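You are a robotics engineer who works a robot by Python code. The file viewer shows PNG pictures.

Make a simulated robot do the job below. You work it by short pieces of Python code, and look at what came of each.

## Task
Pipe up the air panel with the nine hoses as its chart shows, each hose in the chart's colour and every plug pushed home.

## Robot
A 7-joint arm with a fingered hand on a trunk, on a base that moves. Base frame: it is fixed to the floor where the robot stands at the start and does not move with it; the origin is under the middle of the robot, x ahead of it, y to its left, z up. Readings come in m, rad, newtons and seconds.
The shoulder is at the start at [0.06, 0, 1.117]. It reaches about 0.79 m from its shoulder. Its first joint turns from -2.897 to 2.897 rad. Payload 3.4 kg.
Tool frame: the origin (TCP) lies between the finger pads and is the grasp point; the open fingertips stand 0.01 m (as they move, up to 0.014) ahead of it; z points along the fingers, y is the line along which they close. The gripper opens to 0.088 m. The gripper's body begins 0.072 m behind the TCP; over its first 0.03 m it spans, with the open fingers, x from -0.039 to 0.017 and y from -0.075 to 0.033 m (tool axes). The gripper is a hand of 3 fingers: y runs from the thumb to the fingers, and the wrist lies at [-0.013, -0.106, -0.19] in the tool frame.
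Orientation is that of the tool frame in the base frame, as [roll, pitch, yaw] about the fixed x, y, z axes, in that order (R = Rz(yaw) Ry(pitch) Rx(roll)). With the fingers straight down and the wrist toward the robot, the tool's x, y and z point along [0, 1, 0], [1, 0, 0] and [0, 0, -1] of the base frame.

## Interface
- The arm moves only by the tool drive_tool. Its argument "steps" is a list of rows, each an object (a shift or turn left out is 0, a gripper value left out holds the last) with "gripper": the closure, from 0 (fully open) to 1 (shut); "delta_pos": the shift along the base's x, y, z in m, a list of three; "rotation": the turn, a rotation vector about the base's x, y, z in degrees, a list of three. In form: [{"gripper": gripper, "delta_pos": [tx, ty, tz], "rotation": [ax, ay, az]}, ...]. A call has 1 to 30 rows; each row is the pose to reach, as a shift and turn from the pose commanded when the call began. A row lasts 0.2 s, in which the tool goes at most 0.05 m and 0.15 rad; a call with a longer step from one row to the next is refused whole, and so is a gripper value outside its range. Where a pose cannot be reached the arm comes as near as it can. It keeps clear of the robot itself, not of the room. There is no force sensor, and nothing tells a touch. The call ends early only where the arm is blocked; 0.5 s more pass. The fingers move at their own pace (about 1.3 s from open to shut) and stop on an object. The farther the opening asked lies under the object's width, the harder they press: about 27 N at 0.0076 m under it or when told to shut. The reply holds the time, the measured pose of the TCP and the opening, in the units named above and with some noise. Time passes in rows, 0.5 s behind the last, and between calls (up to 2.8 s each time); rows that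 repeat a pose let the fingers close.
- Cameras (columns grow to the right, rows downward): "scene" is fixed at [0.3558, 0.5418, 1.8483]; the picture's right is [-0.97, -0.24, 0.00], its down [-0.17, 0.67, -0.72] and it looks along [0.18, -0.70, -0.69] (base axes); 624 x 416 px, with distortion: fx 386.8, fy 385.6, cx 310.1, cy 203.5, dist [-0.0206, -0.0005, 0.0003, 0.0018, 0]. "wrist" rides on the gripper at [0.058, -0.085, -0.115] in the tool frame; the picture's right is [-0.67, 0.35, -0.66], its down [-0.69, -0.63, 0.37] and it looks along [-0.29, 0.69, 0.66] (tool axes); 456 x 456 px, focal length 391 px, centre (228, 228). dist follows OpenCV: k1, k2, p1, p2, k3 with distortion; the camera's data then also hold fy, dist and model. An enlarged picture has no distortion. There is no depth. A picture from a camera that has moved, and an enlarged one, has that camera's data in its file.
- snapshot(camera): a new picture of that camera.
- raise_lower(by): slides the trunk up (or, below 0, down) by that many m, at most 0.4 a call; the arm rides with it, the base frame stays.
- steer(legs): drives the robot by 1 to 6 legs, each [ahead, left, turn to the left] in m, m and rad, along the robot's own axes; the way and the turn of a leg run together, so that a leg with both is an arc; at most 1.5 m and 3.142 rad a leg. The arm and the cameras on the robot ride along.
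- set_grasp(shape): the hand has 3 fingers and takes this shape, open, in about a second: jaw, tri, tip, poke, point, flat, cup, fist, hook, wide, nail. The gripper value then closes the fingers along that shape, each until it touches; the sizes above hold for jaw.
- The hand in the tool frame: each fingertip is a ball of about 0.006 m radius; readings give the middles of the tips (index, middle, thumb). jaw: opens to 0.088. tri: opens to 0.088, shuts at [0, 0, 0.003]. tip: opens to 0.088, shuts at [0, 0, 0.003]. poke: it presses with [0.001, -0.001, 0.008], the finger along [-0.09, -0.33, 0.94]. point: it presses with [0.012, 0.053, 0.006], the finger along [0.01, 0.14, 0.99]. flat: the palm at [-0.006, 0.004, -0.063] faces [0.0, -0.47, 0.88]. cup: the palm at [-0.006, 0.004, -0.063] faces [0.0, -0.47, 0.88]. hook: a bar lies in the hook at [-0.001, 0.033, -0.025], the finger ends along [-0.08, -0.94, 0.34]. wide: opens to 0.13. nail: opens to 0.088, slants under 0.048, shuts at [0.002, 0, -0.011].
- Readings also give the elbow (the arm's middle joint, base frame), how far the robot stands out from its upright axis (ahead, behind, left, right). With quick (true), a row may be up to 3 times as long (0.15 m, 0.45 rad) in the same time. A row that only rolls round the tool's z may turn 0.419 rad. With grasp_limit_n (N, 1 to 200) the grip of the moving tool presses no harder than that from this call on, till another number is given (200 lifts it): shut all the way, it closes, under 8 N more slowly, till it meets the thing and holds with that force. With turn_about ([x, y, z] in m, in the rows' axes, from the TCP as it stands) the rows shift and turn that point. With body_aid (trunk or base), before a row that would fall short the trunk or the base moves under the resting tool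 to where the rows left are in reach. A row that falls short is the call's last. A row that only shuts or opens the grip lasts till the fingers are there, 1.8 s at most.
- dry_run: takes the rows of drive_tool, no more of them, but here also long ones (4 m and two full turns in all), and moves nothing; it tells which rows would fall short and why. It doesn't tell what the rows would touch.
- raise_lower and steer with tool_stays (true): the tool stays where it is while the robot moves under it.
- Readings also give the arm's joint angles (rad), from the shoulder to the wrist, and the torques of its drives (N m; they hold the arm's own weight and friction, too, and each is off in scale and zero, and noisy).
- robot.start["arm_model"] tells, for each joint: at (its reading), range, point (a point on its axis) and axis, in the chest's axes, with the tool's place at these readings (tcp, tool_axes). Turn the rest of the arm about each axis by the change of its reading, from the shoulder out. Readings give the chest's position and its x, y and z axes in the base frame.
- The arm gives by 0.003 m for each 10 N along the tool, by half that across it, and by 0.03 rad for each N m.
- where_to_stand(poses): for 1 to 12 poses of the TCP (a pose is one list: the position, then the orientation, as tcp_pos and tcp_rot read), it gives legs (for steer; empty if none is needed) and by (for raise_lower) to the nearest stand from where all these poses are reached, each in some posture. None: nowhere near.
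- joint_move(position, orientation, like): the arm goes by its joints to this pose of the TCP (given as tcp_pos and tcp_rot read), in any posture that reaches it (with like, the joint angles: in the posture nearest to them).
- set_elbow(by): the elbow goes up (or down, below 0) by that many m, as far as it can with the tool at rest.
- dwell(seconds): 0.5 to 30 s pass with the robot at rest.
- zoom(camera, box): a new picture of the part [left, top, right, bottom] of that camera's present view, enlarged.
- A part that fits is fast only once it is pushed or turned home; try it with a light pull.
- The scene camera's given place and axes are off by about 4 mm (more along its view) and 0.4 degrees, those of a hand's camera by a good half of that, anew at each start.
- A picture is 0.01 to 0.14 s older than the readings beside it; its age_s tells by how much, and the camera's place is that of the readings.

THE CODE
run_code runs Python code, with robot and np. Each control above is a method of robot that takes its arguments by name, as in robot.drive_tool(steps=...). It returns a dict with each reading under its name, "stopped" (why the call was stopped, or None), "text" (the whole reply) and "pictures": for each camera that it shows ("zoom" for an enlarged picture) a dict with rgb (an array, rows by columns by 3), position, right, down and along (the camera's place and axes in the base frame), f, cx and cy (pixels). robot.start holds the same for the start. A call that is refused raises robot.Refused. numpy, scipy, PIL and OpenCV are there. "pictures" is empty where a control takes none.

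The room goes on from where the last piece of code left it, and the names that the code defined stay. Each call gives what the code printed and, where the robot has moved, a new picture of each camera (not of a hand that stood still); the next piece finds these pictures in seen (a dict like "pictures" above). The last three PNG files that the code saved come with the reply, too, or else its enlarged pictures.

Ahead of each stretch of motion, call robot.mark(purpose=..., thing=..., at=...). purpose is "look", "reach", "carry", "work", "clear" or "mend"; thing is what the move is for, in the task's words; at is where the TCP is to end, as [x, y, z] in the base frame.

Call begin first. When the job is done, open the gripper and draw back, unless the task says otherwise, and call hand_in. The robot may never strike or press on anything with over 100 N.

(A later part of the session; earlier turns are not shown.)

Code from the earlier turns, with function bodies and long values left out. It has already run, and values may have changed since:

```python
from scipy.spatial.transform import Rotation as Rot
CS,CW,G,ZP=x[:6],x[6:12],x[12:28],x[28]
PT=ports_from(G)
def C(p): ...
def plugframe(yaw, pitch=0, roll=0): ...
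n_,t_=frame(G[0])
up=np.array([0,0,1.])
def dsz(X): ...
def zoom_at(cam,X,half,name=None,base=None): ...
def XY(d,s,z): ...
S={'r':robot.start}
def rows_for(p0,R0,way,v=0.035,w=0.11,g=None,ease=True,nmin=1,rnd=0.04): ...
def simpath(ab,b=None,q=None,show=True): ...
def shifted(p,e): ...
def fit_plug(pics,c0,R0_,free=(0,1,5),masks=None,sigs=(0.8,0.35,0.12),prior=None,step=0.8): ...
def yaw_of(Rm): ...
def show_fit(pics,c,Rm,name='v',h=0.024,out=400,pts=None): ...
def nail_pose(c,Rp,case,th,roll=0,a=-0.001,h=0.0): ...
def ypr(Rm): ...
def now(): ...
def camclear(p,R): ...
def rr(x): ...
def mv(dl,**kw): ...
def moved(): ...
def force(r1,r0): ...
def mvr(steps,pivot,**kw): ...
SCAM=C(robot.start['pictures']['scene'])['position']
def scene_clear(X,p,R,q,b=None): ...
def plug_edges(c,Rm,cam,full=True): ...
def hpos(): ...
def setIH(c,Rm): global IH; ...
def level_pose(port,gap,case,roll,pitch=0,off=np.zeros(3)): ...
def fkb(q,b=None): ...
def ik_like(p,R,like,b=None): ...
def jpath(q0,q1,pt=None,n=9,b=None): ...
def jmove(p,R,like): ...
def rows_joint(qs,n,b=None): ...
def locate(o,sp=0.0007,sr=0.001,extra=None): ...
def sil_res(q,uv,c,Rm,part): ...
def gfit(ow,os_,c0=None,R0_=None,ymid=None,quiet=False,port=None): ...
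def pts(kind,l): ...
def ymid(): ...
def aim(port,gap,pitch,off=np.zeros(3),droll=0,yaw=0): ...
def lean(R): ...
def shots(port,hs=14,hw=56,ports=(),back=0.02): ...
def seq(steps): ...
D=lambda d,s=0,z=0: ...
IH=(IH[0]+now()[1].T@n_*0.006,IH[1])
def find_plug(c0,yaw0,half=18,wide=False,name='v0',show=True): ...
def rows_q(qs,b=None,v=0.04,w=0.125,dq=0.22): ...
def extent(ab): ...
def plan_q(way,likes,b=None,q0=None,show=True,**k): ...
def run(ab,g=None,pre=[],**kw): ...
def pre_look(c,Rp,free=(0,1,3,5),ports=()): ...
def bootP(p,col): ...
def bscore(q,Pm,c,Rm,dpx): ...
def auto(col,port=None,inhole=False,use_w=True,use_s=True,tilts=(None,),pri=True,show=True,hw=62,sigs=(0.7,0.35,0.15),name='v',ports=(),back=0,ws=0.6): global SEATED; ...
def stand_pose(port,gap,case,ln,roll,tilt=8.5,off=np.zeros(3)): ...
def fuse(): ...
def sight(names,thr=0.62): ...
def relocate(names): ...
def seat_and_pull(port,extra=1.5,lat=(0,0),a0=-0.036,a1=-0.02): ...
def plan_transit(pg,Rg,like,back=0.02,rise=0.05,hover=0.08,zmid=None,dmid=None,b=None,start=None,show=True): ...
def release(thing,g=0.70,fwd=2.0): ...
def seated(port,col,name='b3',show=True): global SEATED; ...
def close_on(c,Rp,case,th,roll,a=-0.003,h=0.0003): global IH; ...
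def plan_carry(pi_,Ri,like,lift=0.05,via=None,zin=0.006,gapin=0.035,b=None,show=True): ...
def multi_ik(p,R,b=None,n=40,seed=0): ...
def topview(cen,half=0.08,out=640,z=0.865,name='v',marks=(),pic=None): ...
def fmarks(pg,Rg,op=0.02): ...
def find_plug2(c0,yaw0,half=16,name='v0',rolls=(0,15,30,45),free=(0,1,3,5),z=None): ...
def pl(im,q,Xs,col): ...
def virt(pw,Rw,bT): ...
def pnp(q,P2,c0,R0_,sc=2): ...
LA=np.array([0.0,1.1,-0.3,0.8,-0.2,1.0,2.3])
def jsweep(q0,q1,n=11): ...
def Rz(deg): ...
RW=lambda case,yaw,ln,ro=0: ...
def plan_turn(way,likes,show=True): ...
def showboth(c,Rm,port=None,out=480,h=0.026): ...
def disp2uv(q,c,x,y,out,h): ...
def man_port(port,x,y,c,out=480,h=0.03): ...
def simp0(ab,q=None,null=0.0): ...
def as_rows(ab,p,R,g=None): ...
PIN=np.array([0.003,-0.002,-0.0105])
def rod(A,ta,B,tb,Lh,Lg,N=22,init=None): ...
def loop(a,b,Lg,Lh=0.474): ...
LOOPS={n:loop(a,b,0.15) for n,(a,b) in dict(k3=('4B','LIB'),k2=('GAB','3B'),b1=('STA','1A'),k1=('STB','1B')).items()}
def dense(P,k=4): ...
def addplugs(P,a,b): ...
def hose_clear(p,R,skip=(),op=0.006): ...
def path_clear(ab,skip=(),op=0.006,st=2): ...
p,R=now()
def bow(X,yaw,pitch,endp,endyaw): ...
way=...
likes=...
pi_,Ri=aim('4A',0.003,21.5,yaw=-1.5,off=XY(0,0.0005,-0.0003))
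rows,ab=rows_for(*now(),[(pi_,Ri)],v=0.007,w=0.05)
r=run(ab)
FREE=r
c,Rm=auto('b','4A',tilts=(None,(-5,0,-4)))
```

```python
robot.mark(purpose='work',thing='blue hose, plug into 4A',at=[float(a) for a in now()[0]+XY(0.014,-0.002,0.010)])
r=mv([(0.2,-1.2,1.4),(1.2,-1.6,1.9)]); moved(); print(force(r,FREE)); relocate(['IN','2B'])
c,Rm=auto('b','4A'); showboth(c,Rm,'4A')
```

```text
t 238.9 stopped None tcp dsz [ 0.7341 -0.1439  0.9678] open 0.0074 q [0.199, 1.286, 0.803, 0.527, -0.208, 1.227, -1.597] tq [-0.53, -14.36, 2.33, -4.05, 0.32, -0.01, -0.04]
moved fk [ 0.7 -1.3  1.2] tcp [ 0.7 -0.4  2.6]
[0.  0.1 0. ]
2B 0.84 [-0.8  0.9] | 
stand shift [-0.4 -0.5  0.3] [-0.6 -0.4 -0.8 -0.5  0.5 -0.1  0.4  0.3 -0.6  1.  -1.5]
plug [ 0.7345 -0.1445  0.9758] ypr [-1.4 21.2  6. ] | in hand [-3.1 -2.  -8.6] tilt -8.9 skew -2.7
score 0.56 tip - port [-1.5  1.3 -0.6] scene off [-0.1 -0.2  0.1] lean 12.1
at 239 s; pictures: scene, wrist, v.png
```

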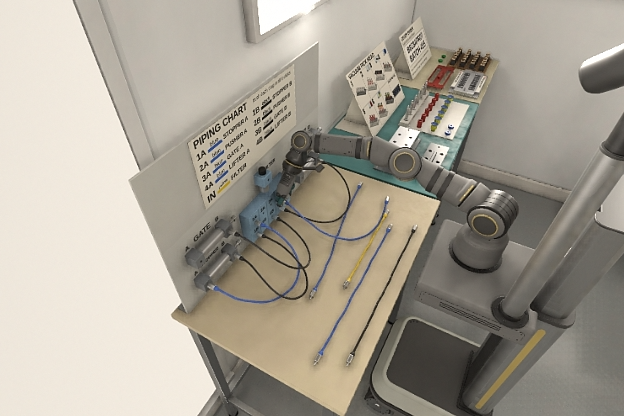

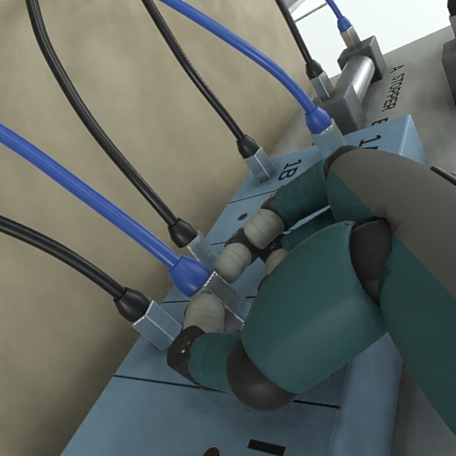

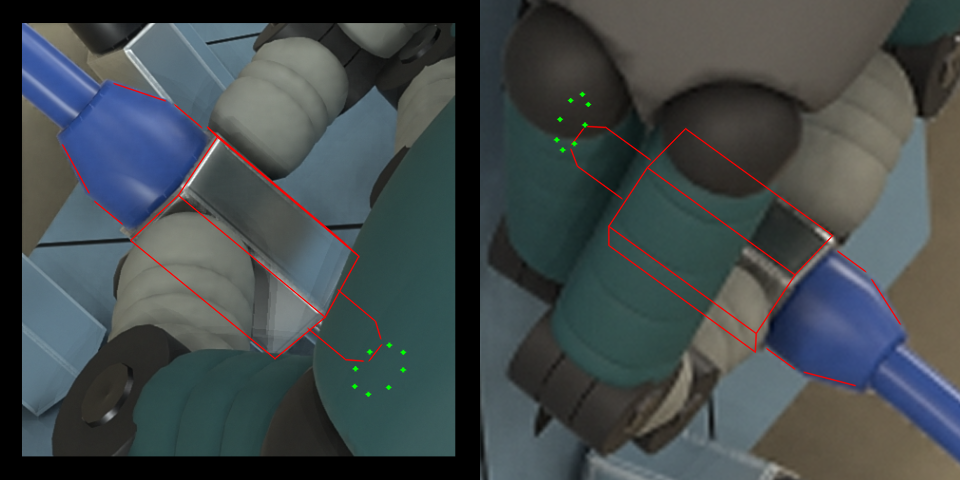

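```python
r=mvr([(1,-1.2,0.5,t_*0),(3.6,-1.3,1.0,t_*0),(5.8,-1.5,2.2,t_*-0.7),(5.8,-2.0,4.4,t_*-2.7),(5.4,-2.5,6.8,t_*-4.8),(5.0,-3.0,9.2,t_*-7),(5.0,-3.4,11.2,t_*-9)],PIN); moved(); print(force(r,FREE),r['fingertips'])
relocate(['IN','2B'])
c,Rm=auto('b','4A',tilts=((18,0),(10,-3),(0,0)),inhole=True,pri=False); showboth(c,Rm,'4A')
```

```text
t 240.6 stopped None tcp dsz [ 0.7388 -0.1471  0.9765] open 0.006 q [0.354, 1.136, 0.841, 0.885, -0.195, 0.955, -1.656] tq [1.91, -18.01, 4.47, -6.44, 0.36, -1.0, -0.16]
moved fk [ 4.8 -3.2 11. ] tcp [ 4.8 -3.2  8.7]
[ 1.8 -2.3  7.5] [[0.0032, 0.0088, -0.0102], [-0.0074, -0.0021, -0.05], [0.0024, -0.0123, -0.0105]]
IN 0.84 [ 0.6 -1.2] | 2B 0.83 [ 1.1 -1.8] | 
stand shift [ 0.6 -0.3  0.7] [-0.1  0.4  0.7 -0.3  0.7 -0.7  1.   0.3 -0.3 -0.1 -0.4  0.4  0.3]
0.56 [ 5.3 -1.8  4.8]; 0.38 [0.9 3.8 5.2]; 0.58 [ 4.4 -2.  -3.6]; plug [ 0.7374 -0.148   0.984 ] ypr [ 4.4 -2.  -3.6] | in hand [-1.5 -1.6 -7. ] tilt 22.5 skew 5.1
score 0.58 tip - port [ 2.7 -0.2  0.1] scene off [ 0.1 -0.2  0.2] lean 20.9
at 241 s; pictures: scene, wrist, v.png
```

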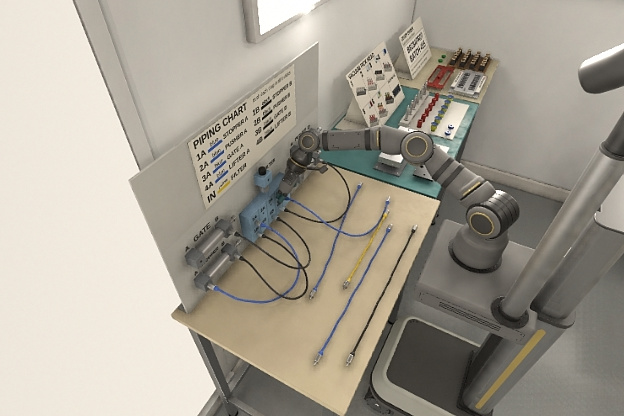

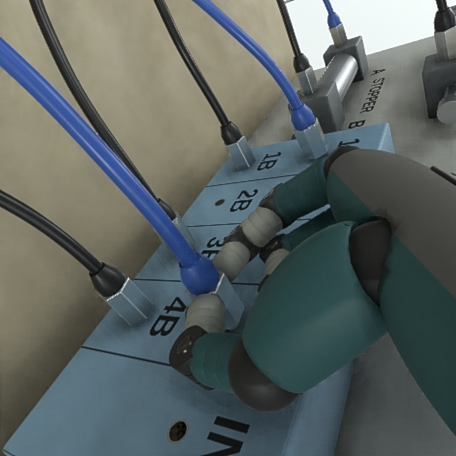

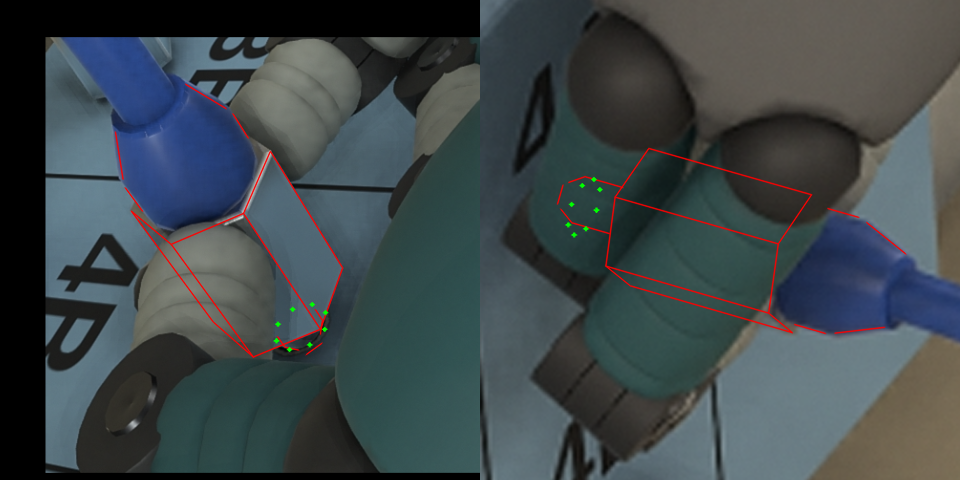

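```python
r=mv([(0.7,0.9,-1.2),(2,1.4,-2.0),(4.5,1.4,-2.2),(7,1.4,-2.2)]); moved(); print(force(r,FREE),r['fingertips'])
relocate(['IN','2B'])
c,Rm=auto('b','4A',tilts=(None,(18,0,6)),inhole=True,pri=False,back=0.001); showboth(c,Rm,'4A')
```

```text
t 241.9 stopped None tcp dsz [ 0.7429 -0.1443  0.9753] open 0.0066 q [0.319, 1.169, 0.834, 0.815, -0.199, 0.981, -1.662] tq [2.17, -17.45, 3.33, -8.46, -0.18, -2.44, -0.34]
moved fk [ 5.8  3.3 -2.2] tcp [ 4.1  2.8 -1.2]
[10.3 -2.3  4.5] [[0.0039, 0.0092, -0.0104], [-0.0074, -0.0021, -0.05], [0.0047, -0.0134, -0.0111]]
IN 0.82 [-0.2 -0.1] | 2B 0.83 [-0.1 -0.2] | 
stand shift [ 0.2  0.2 -0.1] [ 0.1  0.1  0.3 -0.3  0.4  0.2 -0.1  0.2 -0.1  0.2 -0.5  0.4  1. ]
plug [ 0.7397 -0.1457  0.9829] ypr [-2.7  2.1  7.8] | in hand [ 0.2 -2.2 -7.2] tilt 19.0 skew -2.2
score 0.75 tip - port [ 5.  -0.2  0.3] scene off [ 0. -0.  0.] lean 20.9
at 242 s; pictures: scene, wrist, v.png
```

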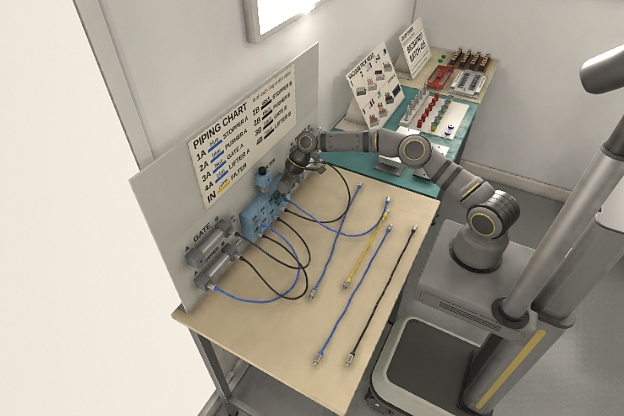

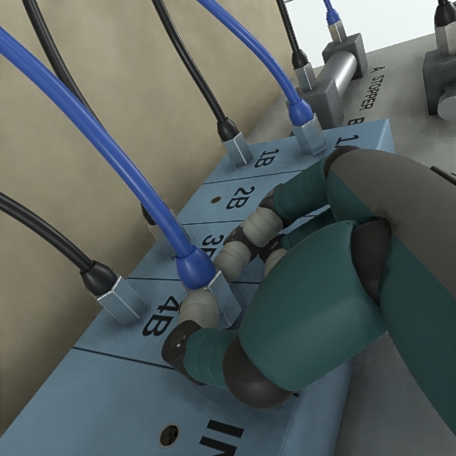

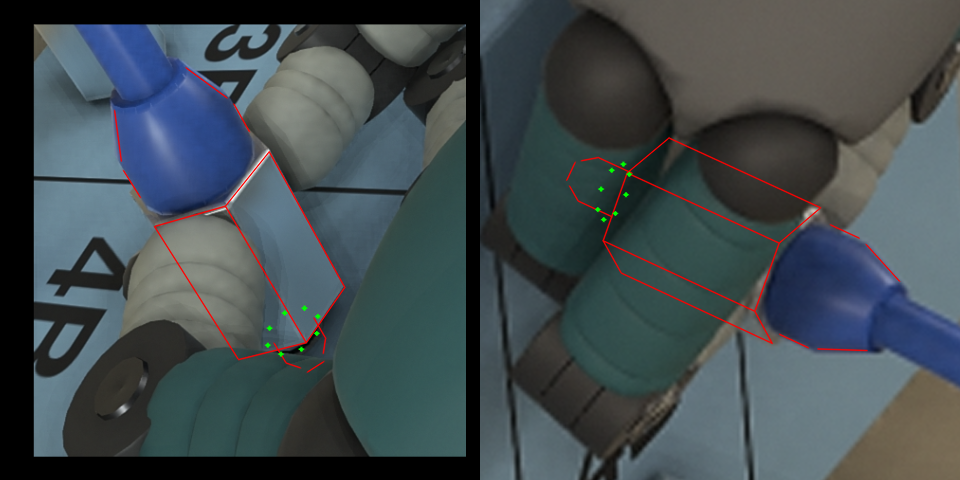

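```python
r=mv([(2,-0.6,-0.1),(5,-1.0,-0.3),(8,-1.1,-0.4)]); moved(); print(force(r,FREE),r['fingertips'])
relocate(['IN','2B'])
c,Rm=auto('b','4A',inhole=True,pri=False,back=0.0015); showboth(c,Rm,'4A')
```

```text
t 242.9 stopped None tcp dsz [ 0.7482 -0.1439  0.9764] open 0.0066 q [0.279, 1.211, 0.827, 0.714, -0.202, 1.031, -1.674] tq [3.59, -19.33, 3.01, -10.97, -0.42, -4.35, -0.56]
moved fk [ 6.4 -0.4 -0.6] tcp [5.3 0.4 1.1]
[19.2 -3.3  5.2] [[0.0039, 0.0092, -0.0104], [-0.0074, -0.0021, -0.05], [0.0061, -0.0132, -0.0108]]
IN 0.84 [-1.3  0.7] | 2B 0.84 [-2.2  0.9] | 
stand shift [-0.7  1.   0. ] [-0.1 -0.4  0.1  0.  -0.6  1.6  0.1  0.2  0.1  0.2  0.2 -0.4 -0.4]
plug [ 0.7441 -0.1459  0.9834] ypr [-1.8  0.2  8.5] | in hand [ 1.5 -2.4 -8.2] tilt 20.9 skew -1.6
score 0.75 tip - port [ 9.4 -0.2  0.1] scene off [-0.1 -0.  -0. ] lean 21.0
at 243 s; pictures: scene, wrist, v.png
```

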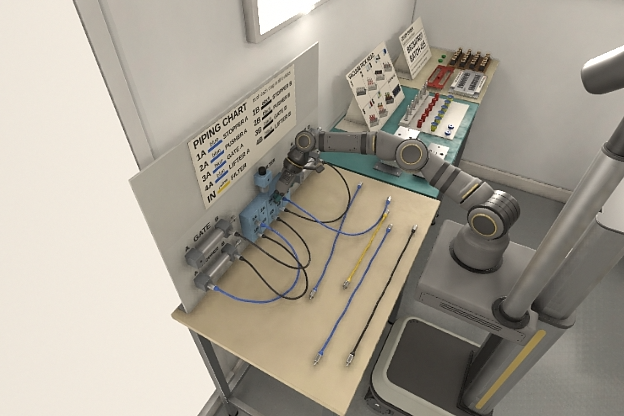

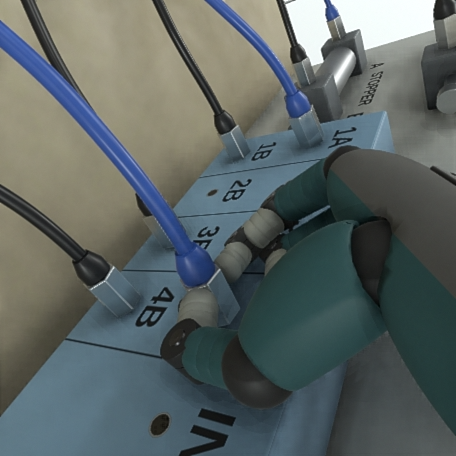

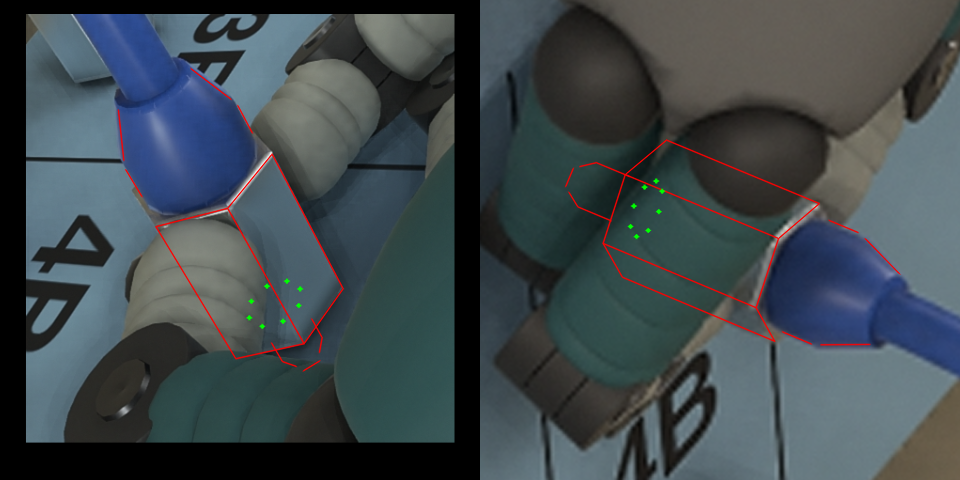

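```python
def pull(port,col,lat=(0.8,-0.8),extra=4.0,sights=()):
    f1=force(S['r'],FREE); back=f1[0]*0.45+extra
    r=mv([(-back*0.35,0,0),(-back*0.7,lat[0]/2,lat[1]/2),(-back*0.92,*lat),(-back,*lat)]); print('pull',force(r,FREE))
    relocate(list(sights)); return auto(col,port,inhole=True,pri=False,back=-0.0015,name='v1')
pull('4A','b',sights=('IN','2B'))
topview(XY(0.5,-0.38,0.865),half=0.12,name='v0');
```

```text
t 244.1 stopped None tcp dsz [ 0.7447 -0.1461  0.9752] open 0.0057 q [0.337, 1.155, 0.834, 0.846, -0.195, 0.962, -1.663] tq [-0.05, -14.67, 3.41, -3.12, 0.45, 1.38, 0.22]
pull [-8.  -1.4  3.7]
IN 0.85 [-0.   1.6] | 2B 0.85 [-1.5  1.9] | 
stand shift [-1.  -0.2 -0.5] [-0.8  0.   0.1 -0.2 -1.4  0.1 -0.7  0.   0.4 -0.   0.  -0.6 -0.8]
plug [ 0.7438 -0.1473  0.9827] ypr [4.4 2.8 3.6] | in hand [-2.  -1.3 -8. ] tilt 18.1 skew 5.0
score 0.65 tip - port [9.  0.5 0.3] scene off [-0.1 -0.1  0.1] lean 21.2
at 244 s; pictures: scene, wrist, v1.png, v0.png
```

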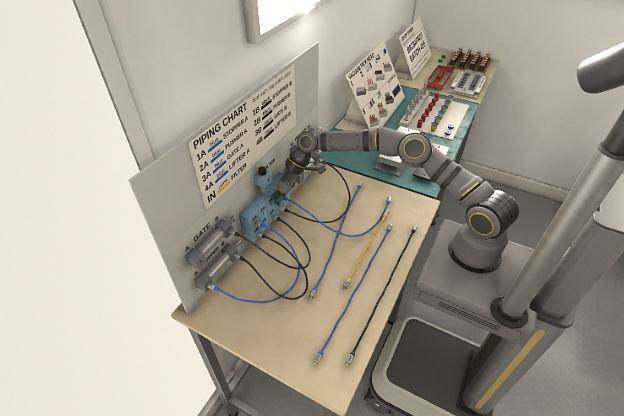

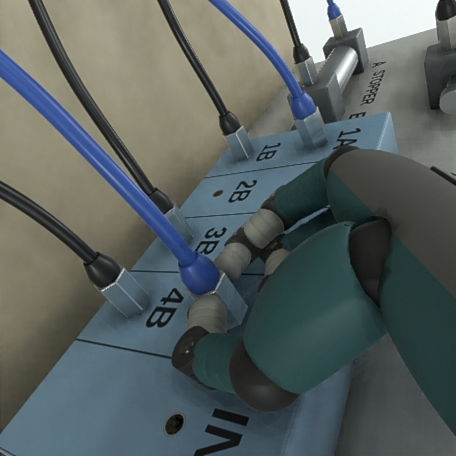

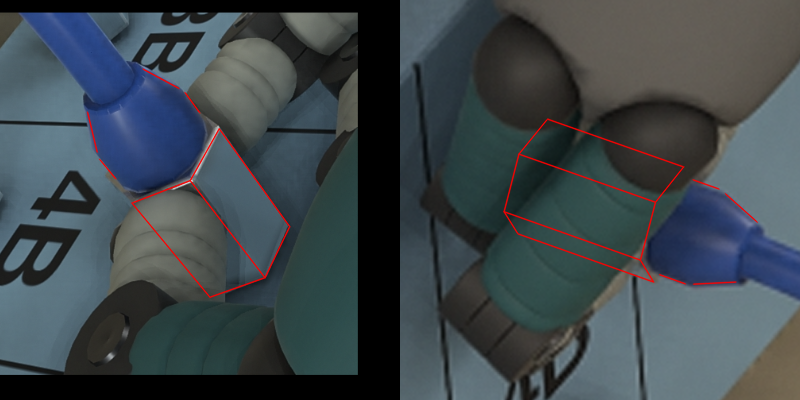

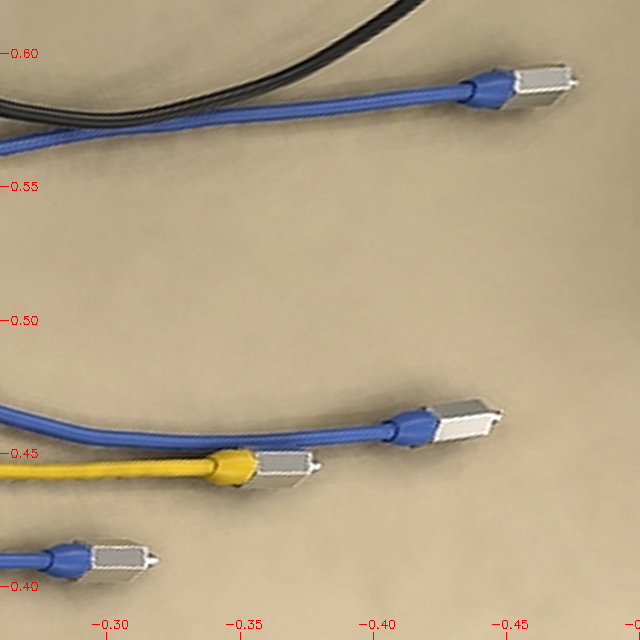

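```python
X=XY(0.4615,-0.431,0.865); X=X+(SCAM-X)*0.004
cK,RK=find_plug2(X,G[0]+np.radians(-83),free=(0,1,3,4,5))
def onz(c,Rp):
    ro=np.degrees(Rot.from_matrix(Rp).as_euler('ZYX')[2]); z=ZP+0.0079*np.cos(np.radians(30-abs((ro+30)%60-30)))-0.00685
    return c+(SCAM-c)*(z-c[2])/(SCAM[2]-c[2]),plugframe(yaw_of(Rp),0,np.radians(ro))
cK,RK=onz(cK,RK); print(dsz(cK),ypr(RK))
pg,Rg=nail_pose(cK,plugframe(yaw_of(RK)),'A',23,roll=2,a=-0.003,h=0.010)
LOOPS['b3']=dense(np.vstack([dsz(PT['4A']),bow((0.744,-0.146,0.983),0,3,dsz(cK)[:2],-83)]))
p,R=now()
way=[(p-n_*0.02-R[:,2]*0.055,R),(XY(0.665,-0.19,1.06),RW('B',-80,8,-5)),(XY(0.58,-0.30,1.05),RW('A',8,6,5))]
likes=[None,[0.3,0.5,0.3,1.5,0,0.5,-0.5],[-0.2,0.4,-0.5,1.7,0,0.8,1.2]]
ab=plan_turn(way,likes); q1=simp0(ab); path_clear(ab,st=3)
ab2=rows_for(*ab[-1],[(pg+up*0.08,Rg),(pg,Rg)],v=0.04,w=0.13)[1]; simp0(ab2,q1); path_clear(ab2,skip=('b3',))
print(robot.dry_run(steps=as_rows((ab+ab2)[1::2],p,R))['text'])
for ln,ro in ((23,15),(23,22),(23,30)):
    pi_,Ri=stand_pose('LIA',-0.016,'A',ln,ro,tilt=ln); q,e=ik_like(pi_,Ri,LA); P_=fkb(q)[2]
    print(ln,ro,np.round(q,2),'sw',np.linalg.norm(P_[5]-P_[1]).round(3),round(scene_clear(PT['LIA']-n_*0.03,pi_,Ri,q),4),camclear(pi_,Ri).round(3))
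```

```text
0 0.44 [ 0.4604 -0.4229  0.8685] [-81.1   1.1 -29.6]
15 0.44 [ 0.4603 -0.4225  0.8689] [-81.2   1.1  30.3]
30 0.44 [ 0.4604 -0.4226  0.8689] [-81.2   1.1  30.3]
45 0.44 [ 0.4605 -0.4232  0.8683] [-81.2   1.2  30.3]
[ 0.4602 -0.4218  0.8696] [-81.2  -0.   30.3]
[[0.722, -0.146, 0.982], [0.66, -0.144, 0.966], [0.603, -0.146, 0.936], [0.549, -0.162, 0.904], [0.502, -0.198, 0.878], [0.469, -0.251, 0.866], [0.454, -0.314, 0.865], [0.455, -0.379, 0.868]]
25 rows; postures [[0.48, 0.92, 0.89, 1.15, -0.15, 0.91, -1.6], [0.0, 0.42, 0.14, 1.53, -0.22, 0.64, 0.02], [-0.55, 0.32, -0.58, 1.76, -0.45, 0.98, 1.71]]
 front [0.741 0.704 0.701 0.702 0.703 0.706 0.702 0.688 0.672 0.653 0.633 0.632 0.632] 
 low [0.992 1.017 1.011 1.014 1.026 1.045 1.055 1.046 1.041 1.039 1.042 1.047 1.051]
[[0.735, -0.145, 0.992], [0.688, -0.143, 1.014], [0.674, -0.156, 1.016], [0.667, -0.174, 1.036], [0.658, -0.194, 1.055], [0.634, -0.216, 1.043], [0.614, -0.243, 1.039], [0.595, -0.274, 1.043], [0.58, -0.3, 1.05]]
sim end [-0.26  0.28 -0.24  1.77 -0.57  1.02  1.8 ] err 0.0001 elbow [ 0.244 -0.218  1.358] min|J6| 0.65 margin [2.41 0.97 1.69 0.8  2.29 0.99 1.21]
[(0.017, 'idx tip', 'b3'), (0.038, 'idx tip', 'b3'), (0.035, 'idx tip', 'b3'), (0.055, 'idx tip', 'b3'), (0.085, 'idx tip', 'b3'), (0.099, 'idx tip', 'b3'), (0.123, 'th tip', 'b3'), (0.14, 'th knuckle', 'b3'), (0.158, 'idx tip', 'k3')]
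sim end [-0.43  1.   -0.79  1.75  0.12  1.09  2.8 ] err 0.0 elbow [ 0.36  -0.162  1.238] min|J6| 1.03 margin [2.38 1.06 1.72 0.72 2.25 0.79 0.2 ]
[(0.155, 'idx tip', 'k3'), (0.142, 'idx tip', 'k3'), (0.136, 'idx tip', 'k3'), (0.12, 'th knuckle', 'k3'), (0.107, 'th knuckle', 'k3'), (0.104, 'th knuckle', 'k3'), (0.111, 'th knuckle', 'k3'), (0.095, 'th knuckle', 'k3')]
every row is in reach
fingertips at the last pose, as now bent (base frame): [[0.327, -0.521, 0.896], [0.339, -0.498, 0.93], [0.348, -0.522, 0.897]]
23 15 [-0.1   0.99 -0.2   1.04 -0.33  0.82  1.95] sw 0.53 0.0169 [ 0.78  -0.248  1.095]
23 22 [-0.01  0.98 -0.12  1.03 -0.24  0.81  1.87] sw 0.531 0.0227 [ 0.78  -0.267  1.1  ]
23 30 [ 0.09  0.98 -0.02  1.01 -0.14  0.82  1.77] sw 0.533 0.0238 [ 0.78  -0.288  1.104]
at 244 s; pictures: scene, wrist, v0.png
```

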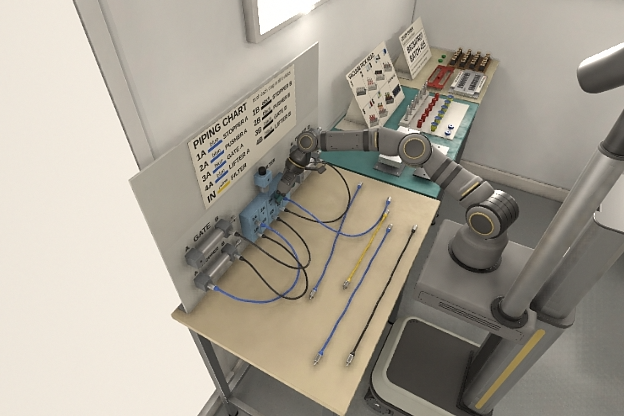

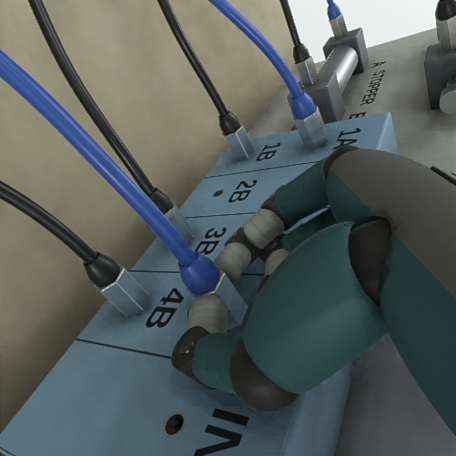

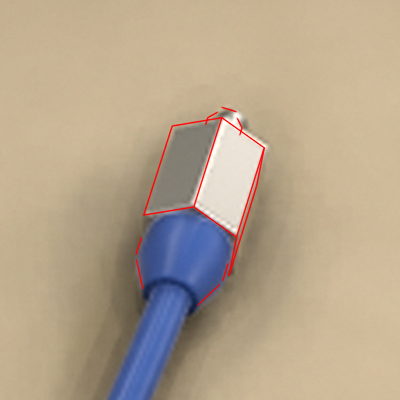

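```python
release('blue hose, plug in 4A',fwd=3.0,g=0.70)
pg,Rg=nail_pose(cK,plugframe(yaw_of(RK)),'A',23,roll=0,a=-0.003,h=0.010)
p,R=now(); way[0]=(p-n_*0.02-R[:,2]*0.055,R)
ab=plan_turn(way,likes,show=False); print(round(np.linalg.norm(as_rows(ab,p,R)[-1]['rotation'])))
robot.mark(purpose='reach',thing='blue hose, plug for LIFTER A',at=[float(a) for a in pg])
r=run(ab); fuse()
seated('4A','b')
X=cK; cK,RK=onz(*find_plug2(cK,yaw_of(RK),rolls=(30,),free=(0,1,3,4,5)))
pg,Rg=nail_pose(cK,plugframe(yaw_of(RK)),'A',23,roll=0,a=-0.003,h=0.010)
ab=rows_for(*now(),[(pg+up*0.08,Rg),(pg,Rg)],v=0.04,w=0.14)[1]; simp0(ab)
if np.linalg.norm(cK-X)<0.004:
    r=run(ab); fuse(); c2,R2=pre_look(cK,RK)
```

```text
t 245.1 stopped None tcp dsz [ 0.7445 -0.1486  0.9764] open 0.0249 q [0.33, 1.166, 0.834, 0.82, -0.195, 0.976, -1.667] tq [-0.13, -13.7, 3.32, -3.81, 0.29, -0.19, 0.0]
174
t 250.8 stopped None tcp dsz [ 0.5804 -0.2965  1.0514] open 0.0266 q [-0.297, 0.298, -0.269, 1.747, -0.559, 1.031, 1.789] tq [0.12, -8.4, -0.69, -5.28, -0.34, 0.06, -0.05]
  err mm [-0.5  2.3  2. ] [0.4 3.5 1.2] deg [-0.3  0.2 -0.2]
4A depth 8.0 yaw,pitch [1.7 2. ] score 0.53
30 0.44 [ 0.4601 -0.4226  0.8689] [-81.7   1.2  30.8]
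sim end [-0.44  1.03 -0.8   1.71  0.13  1.13  2.79] err 0.0 elbow [ 0.364 -0.161  1.23 ] min|J6| 1.04 margin [2.38 1.03 1.71 0.74 2.26 0.75 0.21]
t 254.2 stopped None tcp dsz [ 0.4586 -0.4244  0.8667] open 0.0266 q [-0.325, 0.965, -0.665, 1.698, -0.014, 1.127, 2.89] tq [-0.18, -11.17, -3.37, -2.56, -0.39, 0.24, -0.04]
  err mm [ 0.5 -2.7  0.2] [-0.5 -2.8 -2.6] deg [0.1 0.1 0.2]
plug [ 0.4633 -0.4211  0.8696] [-1.768  0.08   0.946] 0.36 tips mm [[1.7, -7.7, 24.7], [-3.0, 15.9, -6.9]]
at 254 s; pictures: scene, wrist, b3.png, v0.png, v.png
```

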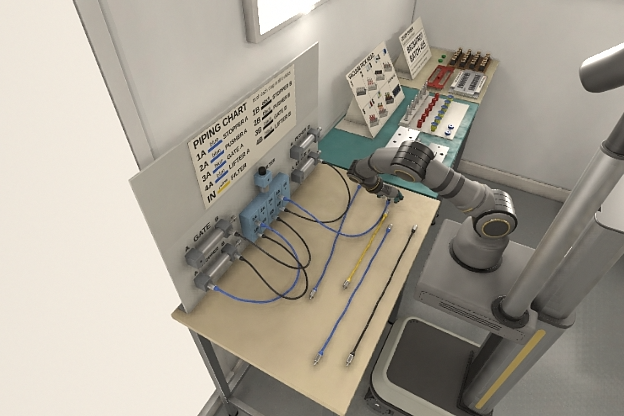

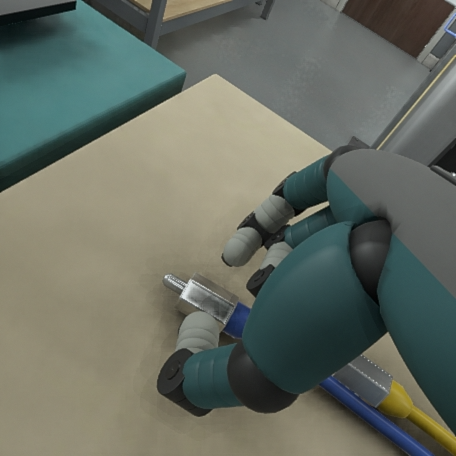

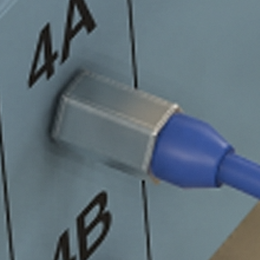

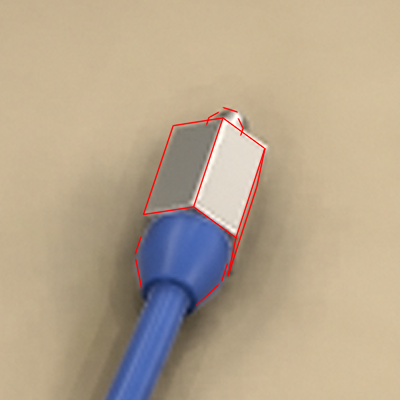

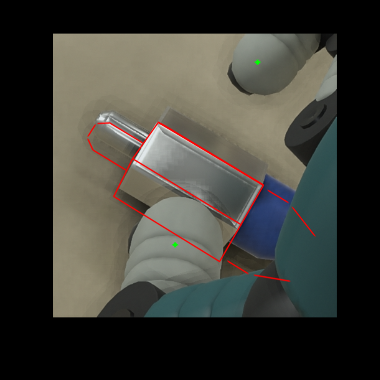

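```python
c2,R2=pre_look(cK,RK,free=(0,1,5))
if np.linalg.norm(c2-cK)<0.003:
    r=close_on(c2,R2,'A',23,0,a=-0.004,h=-0.0003)
    c,Rm=auto('b',pri=False,use_s=False,name='v1'); p,R=now()
    tips=p+np.array(S['r']['fingertips'])[[0,2]]@R.T; print(np.round((tips-c)@plugframe(yaw_of(Rm))*1000,1),tips[:,2])
    pi_,Ri=stand_pose('LIA',0.02,'A',23,20,tilt=12)
    ab=plan_carry(pi_,Ri,[0.0,0.9,-0.2,1.2,-0.2,0.7,1.8],lift=0.06,via=[0.58,-0.36,0.975],zin=0.01,gapin=0.04); simp0(ab); path_clear(ab,skip=('b3',),op=0)
```

```text
plug [ 0.4606 -0.4219  0.8696] [-1.706  0.015  0.538] 0.32 tips mm [[0.3, -14.7, 18.1], [-2.0, 19.9, -1.3]]
t 256.7 stopped None tcp dsz [ 0.4594 -0.4199  0.8603] open 0.0085 q [-0.358, 1.014, -0.702, 1.682, 0.056, 1.134, 2.887] tq [-0.18, -10.82, -3.49, -2.78, -0.39, 0.31, -0.01]
[[0.0038, 0.0088, -0.0102], [-0.0071, -0.0028, -0.0448], [0.0017, -0.0137, -0.0116]] err [0.  2.  0.2] [-0.3  0.8  1.3]
plug [ 0.4502 -0.4217  0.8492] ypr [-81.7 -10.6  53. ] | in hand [-3.   9.6 10.2] tilt 33.9 skew -1.2
[[-1.8  0.8 21.5]
 [-3.8 23.3 22. ]] [0.8706 0.8712]
16 rows; postures [[-0.41, 0.86, -0.78, 1.72, -0.01, 1.23, 2.85], [-0.32, 0.64, -0.54, 1.58, -0.16, 1.11, 2.37], [-0.16, 0.62, -0.26, 1.57, -0.27, 0.64, 1.93], [-0.12, 0.78, -0.23, 1.33, -0.24, 0.72, 1.9]]
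 front [0.599 0.605 0.617 0.646 0.668 0.684 0.694 0.724] 
 low [0.877 0.925 0.937 0.957 0.97  0.963 0.961 0.958]
[[0.451, -0.422, 0.864], [0.47, -0.414, 0.912], [0.511, -0.396, 0.924], [0.551, -0.377, 0.945], [0.588, -0.359, 0.958], [0.621, -0.341, 0.952], [0.654, -0.319, 0.95], [0.7, -0.301, 0.947]]
sim end [ 0.33  0.81  0.45  1.35 -0.87  0.86  2.24] err 0.0 elbow [ 0.343 -0.292  1.275] min|J6| 0.82 margin [2.48 1.05 1.84 0.84 1.99 0.8  0.11]
[(0.078, 'body', 'k3'), (0.087, 'body', 'k3'), (0.087, 'th knuckle', 'k3'), (0.062, 'th knuckle', 'k3'), (0.069, 'th knuckle', 'k3'), (0.07, 'idx tip', 'k3'), (0.062, 'idx tip', 'k3'), (0.07, 'idx knuckle', 'k3'), (0.08, 'idx knuckle', 'k3')]
at 257 s; pictures: scene, wrist, v.png, v1.png
```

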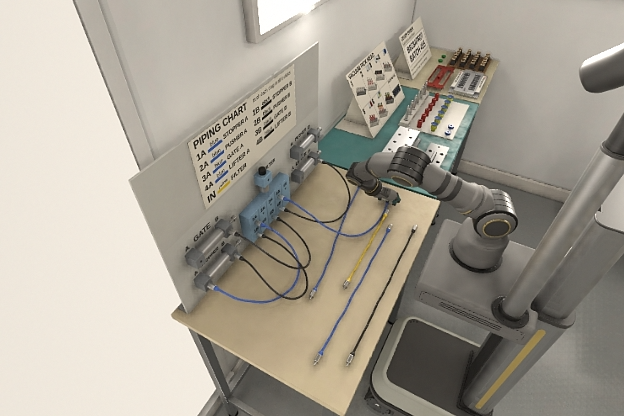

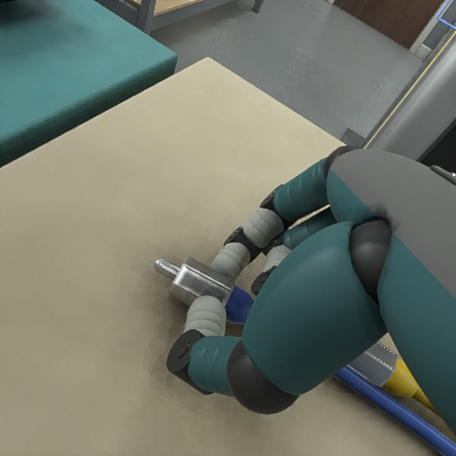

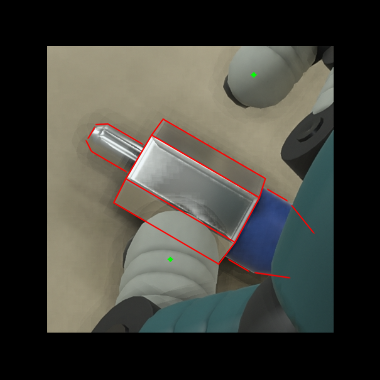

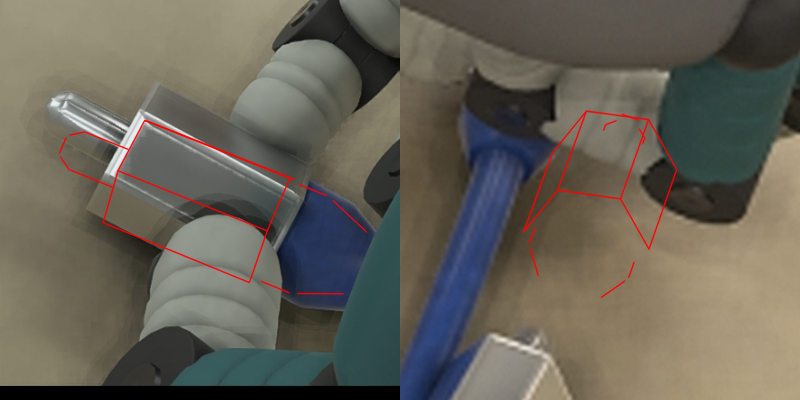

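```python
def held_on_table(c,Rp,free=(0,1,5)):
    pw=shifted(zoom_at('wrist',c,62),S['e']); best=None
    for dx in (-0.0015,0,0.0015):
        o=fit_plug([C(pw)],c+plugframe(yaw_of(Rp))[:,1]*dx,Rp,free=free)
        if best is None or o[2]>best[2]: best=o
    cc,RR,sc=best; setIH(cc,RR); p,R=now(); tips=p+np.array(S['r']['fingertips'])[[0,2]]@R.T
    print(round(sc,2),np.round((tips-cc)@plugframe(yaw_of(RR))*1000,1).tolist(),tips[:,2]); show_fit([C(pw)],cc,RR,h=0.028,out=380,pts=tips); return cc,RR
c,Rm=held_on_table(c2,R2)
pi_,Ri=stand_pose('LIA',0.02,'A',23,20,tilt=12)
ab=plan_carry(pi_,Ri,[0.0,0.9,-0.2,1.2,-0.2,0.7,1.8],lift=0.06,via=[0.58,-0.36,0.96],zin=0.01,gapin=0.04); simp0(ab); path_clear(ab,skip=('b3',),op=0)
```

```text
plug [ 0.4627 -0.4215  0.8696] ypr [-79.5   1.3  30.8] | in hand [ 6.2 -2.9 -8. ] tilt 22.0 skew -3.5
0.3 [[-3.8, -11.5, 1.0], [-4.9, 11.1, 1.6]] [0.8706 0.8712]
16 rows; postures [[-0.41, 0.86, -0.78, 1.72, -0.01, 1.23, 2.85], [-0.32, 0.67, -0.54, 1.59, -0.16, 1.07, 2.38], [-0.16, 0.66, -0.27, 1.59, -0.27, 0.58, 1.94], [-0.11, 0.82, -0.23, 1.35, -0.23, 0.66, 1.91]]
 front [0.599 0.604 0.616 0.645 0.668 0.683 0.693 0.722] 
 low [0.877 0.923 0.931 0.946 0.954 0.944 0.939 0.934]
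[[0.464, -0.422, 0.885], [0.482, -0.414, 0.931], [0.522, -0.396, 0.94], [0.561, -0.376, 0.956], [0.596, -0.357, 0.964], [0.627, -0.339, 0.956], [0.656, -0.318, 0.952], [0.7, -0.301, 0.947]]
sim end [ 0.34  0.85  0.44  1.36 -0.92  0.81  2.27] err 0.0 elbow [ 0.348 -0.296  1.266] min|J6| 0.77 margin [2.48 1.05 1.84 0.84 1.94 0.8  0.11]
[(0.078, 'body', 'k3'), (0.087, 'body', 'k3'), (0.087, 'th knuckle', 'k3'), (0.058, 'th knuckle', 'k3'), (0.059, 'th knuckle', 'k3'), (0.055, 'idx tip', 'k3'), (0.045, 'idx tip', 'k3'), (0.052, 'idx knuckle', 'k3'), (0.067, 'idx knuckle', 'k3')]
at 257 s; pictures: v.png
```

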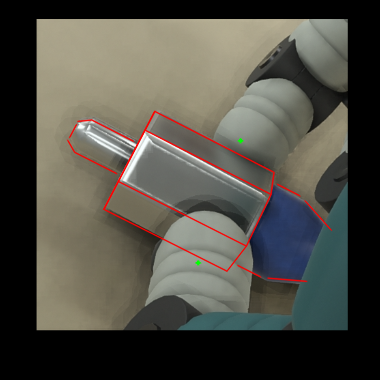

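```python
def bow2(port,X,yaw,pitch=8,show=True):
    t0=np.array([-np.cos(0.06),0,-np.sin(0.06)]); t=-np.array([np.cos(np.radians(yaw))*np.cos(np.radians(pitch)),np.sin(np.radians(yaw))*np.cos(np.radians(pitch)),np.sin(np.radians(pitch))])
    A=dsz(PT[port])+t0*0.0325; B=np.array(X)+t*0.022; a1=np.arctan2(-t[1],-t[0]); sg=np.sign(B[1]-A[1]); a1=a1+2*np.pi if sg<0 else a1
    P=rod(A,t0,B,t,0.474,0.15,init=np.concatenate([np.linspace(np.pi,a1,22),np.linspace(-0.3,0.3,22)]))
    if show: print(np.round(X,3),round(yaw),'apex',np.round(P[np.argmin(P[:,0])],3))
    return P
for a in ab[4::3]: bow2('4A',dsz(a[0]+a[1]@IH[0]),np.degrees(yaw_of(a[1]@IH[1])-G[0]))
p,R=now()
way=[(p+up*0.05+n_*0.01,R),(XY(0.60,-0.41,0.955),RW('A',-58,25,8)),(pi_-n_*0.035+up*0.01-t_*0.012,RW('A',-12,24,18)),(pi_,Ri)]
likes=[None,[-0.1,0.9,-0.4,1.3,-0.2,1.1,2.4],[0.0,0.9,-0.2,1.2,-0.2,0.7,1.9],None]
def carry_way(way,likes,show=True):
    p,R=now(); ab=plan_q(way,likes,v=0.035,w=0.125,dq=0.24,show=show); ab=[(p+up*0.002,R),(p+up*0.005,R)]+[a for a in ab if np.linalg.norm(a[0]-p)>0.008]
    if show: print(len(ab),np.round([dsz(a[0]+a[1]@IH[0]) for a in ab[::2]],3).tolist()); simp0(ab)
    return ab
ab=carry_way(way,likes); path_clear(ab,skip=('b3',),op=0)
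for a in ab[4::3]: bow2('4A',dsz(a[0]+a[1]@IH[0]),np.degrees(yaw_of(a[1]@IH[1])-G[0]))
```

```text
[ 0.482 -0.414  0.931] -73 apex [ 0.46  -0.312  0.903]
[ 0.541 -0.386  0.947] -54 apex [ 0.477 -0.261  0.899]
[ 0.596 -0.357  0.964] -33 apex [ 0.49  -0.224  0.896]
[ 0.642 -0.329  0.953] -13 apex [ 0.505 -0.233  0.887]
[ 0.7   -0.301  0.947] 3 apex [ 0.53  -0.212  0.878]
15 rows; postures [[-0.39, 0.91, -0.75, 1.67, 0.01, 1.24, 2.86], [-0.24, 0.85, -0.53, 1.37, -0.25, 1.18, 2.72], [-0.24, 0.73, -0.35, 1.51, -0.3, 0.69, 2.19], [-0.1, 0.82, -0.21, 1.35, -0.26, 0.66, 1.92]]
 front [0.602 0.626 0.658 0.687 0.699 0.707 0.716 0.737] 
 low [0.877 0.919 0.94  0.949 0.942 0.939 0.937 0.93 ]
17 [[0.463, -0.421, 0.872], [0.466, -0.421, 0.885], [0.507, -0.42, 0.927], [0.572, -0.414, 0.949], [0.617, -0.399, 0.96], [0.642, -0.372, 0.953], [0.664, -0.341, 0.951], [0.688, -0.31, 0.95], [0.715, -0.301, 0.943]]
sim end [ 0.36  0.86  0.47  1.36 -0.94  0.82  2.28] err 0.0 elbow [ 0.348 -0.299  1.265] min|J6| 0.82 margin [2.5  1.05 1.86 0.87 1.92 0.79 0.11]
[(0.078, 'body', 'k3'), (0.085, 'body', 'k3'), (0.067, 'th knuckle', 'k3'), (0.037, 'th knuckle', 'k3'), (0.038, 'th tip', 'k3'), (0.027, 'idx tip', 'k3'), (0.042, 'idx knuckle', 'k3'), (0.061, 'idx knuckle', 'k3'), (0.068, 'idx knuckle', 'k3')]
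[ 0.507 -0.42   0.927] -73 apex [ 0.478 -0.3    0.891]
[ 0.602 -0.409  0.962] -54 apex [ 0.512 -0.256  0.895]
[ 0.642 -0.372  0.953] -34 apex [ 0.516 -0.227  0.884]
[ 0.674 -0.324  0.952] -13 apex [ 0.52  -0.221  0.881]
[ 0.715 -0.301  0.943] 3 apex [ 0.537 -0.218  0.876]
at 257 s; pictures: none, as the robot has not moved
```

```python
ab=plan_carry(pi_,Ri,[0.0,0.9,-0.2,1.2,-0.2,0.7,1.8],lift=0.06,via=[0.58,-0.36,0.96],zin=0.01,gapin=0.04,show=False)
robot.mark(purpose='carry',thing='blue hose, plug for LIFTER A',at=[float(a) for a in pi_])
r=run(ab,g=1.0,grasp_limit_n=27); print(r['fingertips'])
relocate(['LIA','PUA','PUB'])
c,Rm=auto('b','LIA',tilts=((8,0,0),(16,0,0),(0,0,0),(10,0,-20))); showboth(c,Rm,'LIA',h=0.03)
```

```text
t 260.9 stopped None tcp dsz [ 0.7129 -0.299   0.9314] open 0.0059 q [-0.236, 0.86, -0.419, 1.342, -0.007, 0.654, 1.775] tq [-0.44, -12.41, -1.85, -5.02, -0.13, -0.31, 0.03]
  err mm [-0.9  1.1 -0.9] [ 0.4  1.3 -1.3] deg [ 0.1  0.2 -0.1]
[[0.0032, 0.0088, -0.0098], [-0.0069, -0.0028, -0.0489], [0.002, -0.0119, -0.0123]]
LIA 0.66 [-3.4 -8.1] | 
stand shift [ 1.7  0.8 -0. ] [-1.2 -0.1  2.6  0.4 -0.1  0.2 -0.6  0.2  0.7  0.6  0.3]
0.48 [ 1.4  6.8 48. ]; 0.48 [ 1.3  6.8 48. ]; 0.48 [ 1.4  6.9 48. ]; 0.48 [ 1.4  6.9 48. ]; plug [ 0.7158 -0.3006  0.942 ] ypr [ 1.3  6.8 48. ] | in hand [ 6.4 -1.5 -8.7] tilt 17.0 skew -3.7
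score 0.48 tip - port [-19.1   2.1  -1.9] scene off [ 0.1 -0.1  0.1] lean 22.9
at 261 s; pictures: scene, wrist, v.png
```

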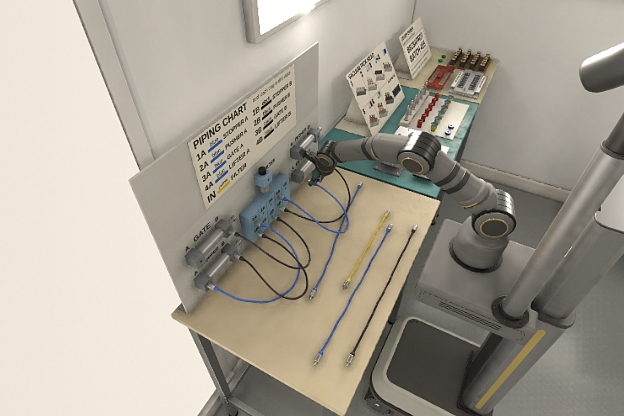

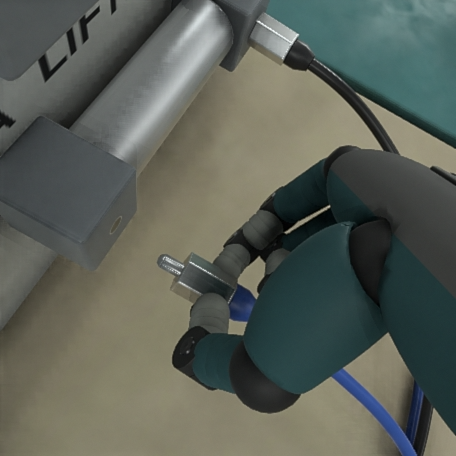

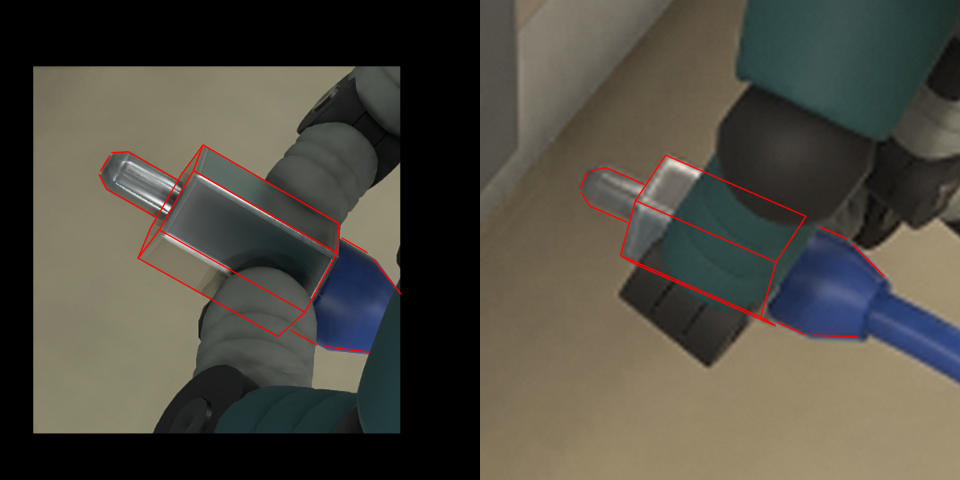

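```python
e_last=S['e'].copy(); fuse(); EOFF=e_last-S['e']; S['e']=e_last
pi_,Ri=aim('LIA',0.0035,6,yaw=0)
print(dsz(pi_),lean(Ri),camclear(pi_,Ri))
rows,ab=rows_for(*now(),[(pi_,Ri)],v=0.007,w=0.05)
r=run(ab); FREE=r; fuse(); S['e']=S['e']+EOFF*0.7
c,Rm=auto('b','LIA',pri=False); showboth(c,Rm,'LIA',h=0.03)
```

```text
[ 0.7289 -0.3     0.9339] 22.6 [ 0.7569 -0.261   1.0933]
t 262.5 stopped None tcp dsz [ 0.7293 -0.3024  0.935 ] open 0.0059 q [-0.209, 0.927, -0.417, 1.206, 0.007, 0.74, 1.787] tq [-0.31, -13.7, -2.07, -4.62, -0.21, -0.3, -0.02]
  err mm [ 0.1 -3.2  1.2] [ 0.5 -2.4  1.1] deg [-0.1 -0.  -0. ]
plug [ 0.7324 -0.3048  0.9444] ypr [ 0.2  7.6 48.2] | in hand [ 5.9 -0.9 -7.9] tilt 15.6 skew -4.4
score 0.52 tip - port [-2.9 -2.6  0.6] scene off [-0.6 -0.2 -0.2] lean 22.6
at 263 s; pictures: scene, wrist, v.png
```

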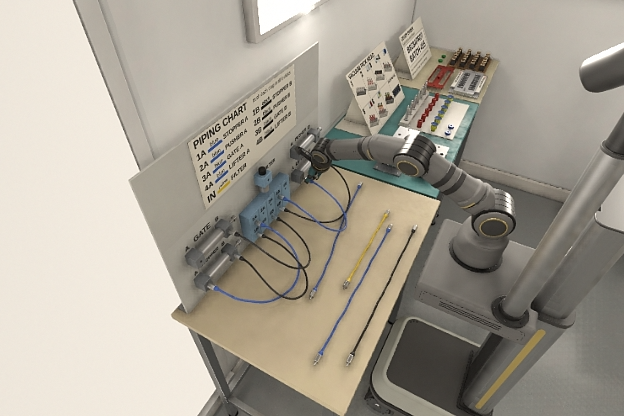

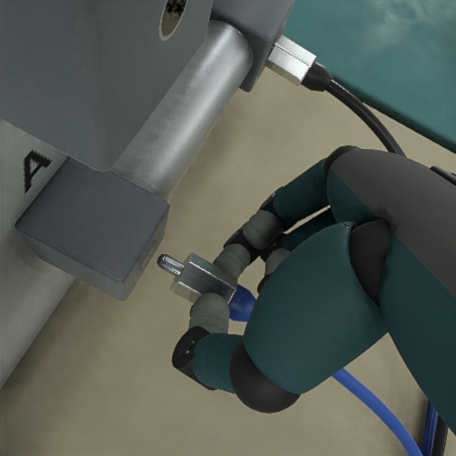

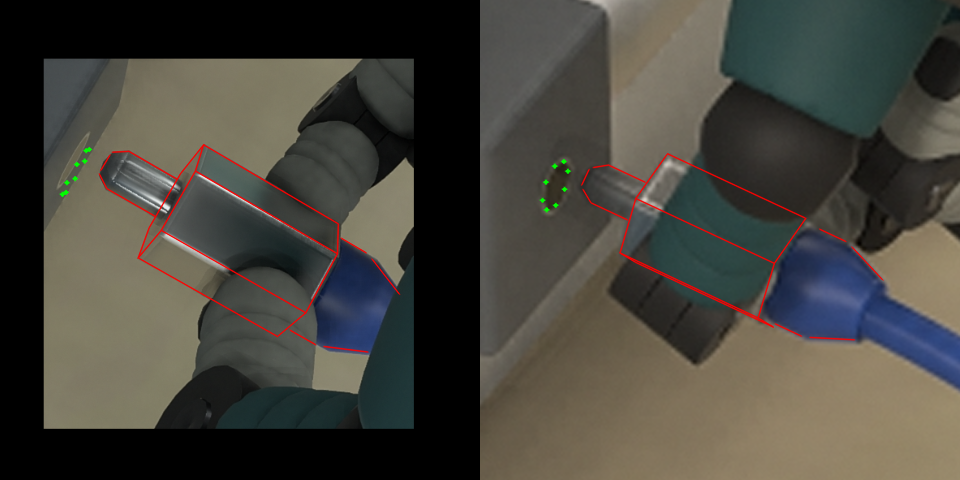

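```python
man_port('LIA',73,162,c); e_last=S['e'].copy(); fuse(); EOFF=e_last-S['e']; S['e']=e_last
c,Rm=auto('b','LIA',pri=False); showboth(c,Rm,'LIA',h=0.03)
```

```text
stand shift [ 0.2  1.3 -0.3] [-0.5  0.9  0.8  1.7 -0.4  0.5 -0.1  0.  -0.1  0.6 -0.2]
plug [ 0.7316 -0.3042  0.9447] ypr [ 0.3  7.5 48. ] | in hand [ 6.1 -1.2 -8.4] tilt 15.6 skew -4.5
score 0.53 tip - port [-3.5 -2.   1. ] scene off [-0.2 -0.2  0.1] lean 22.6
at 263 s; pictures: v.png
```

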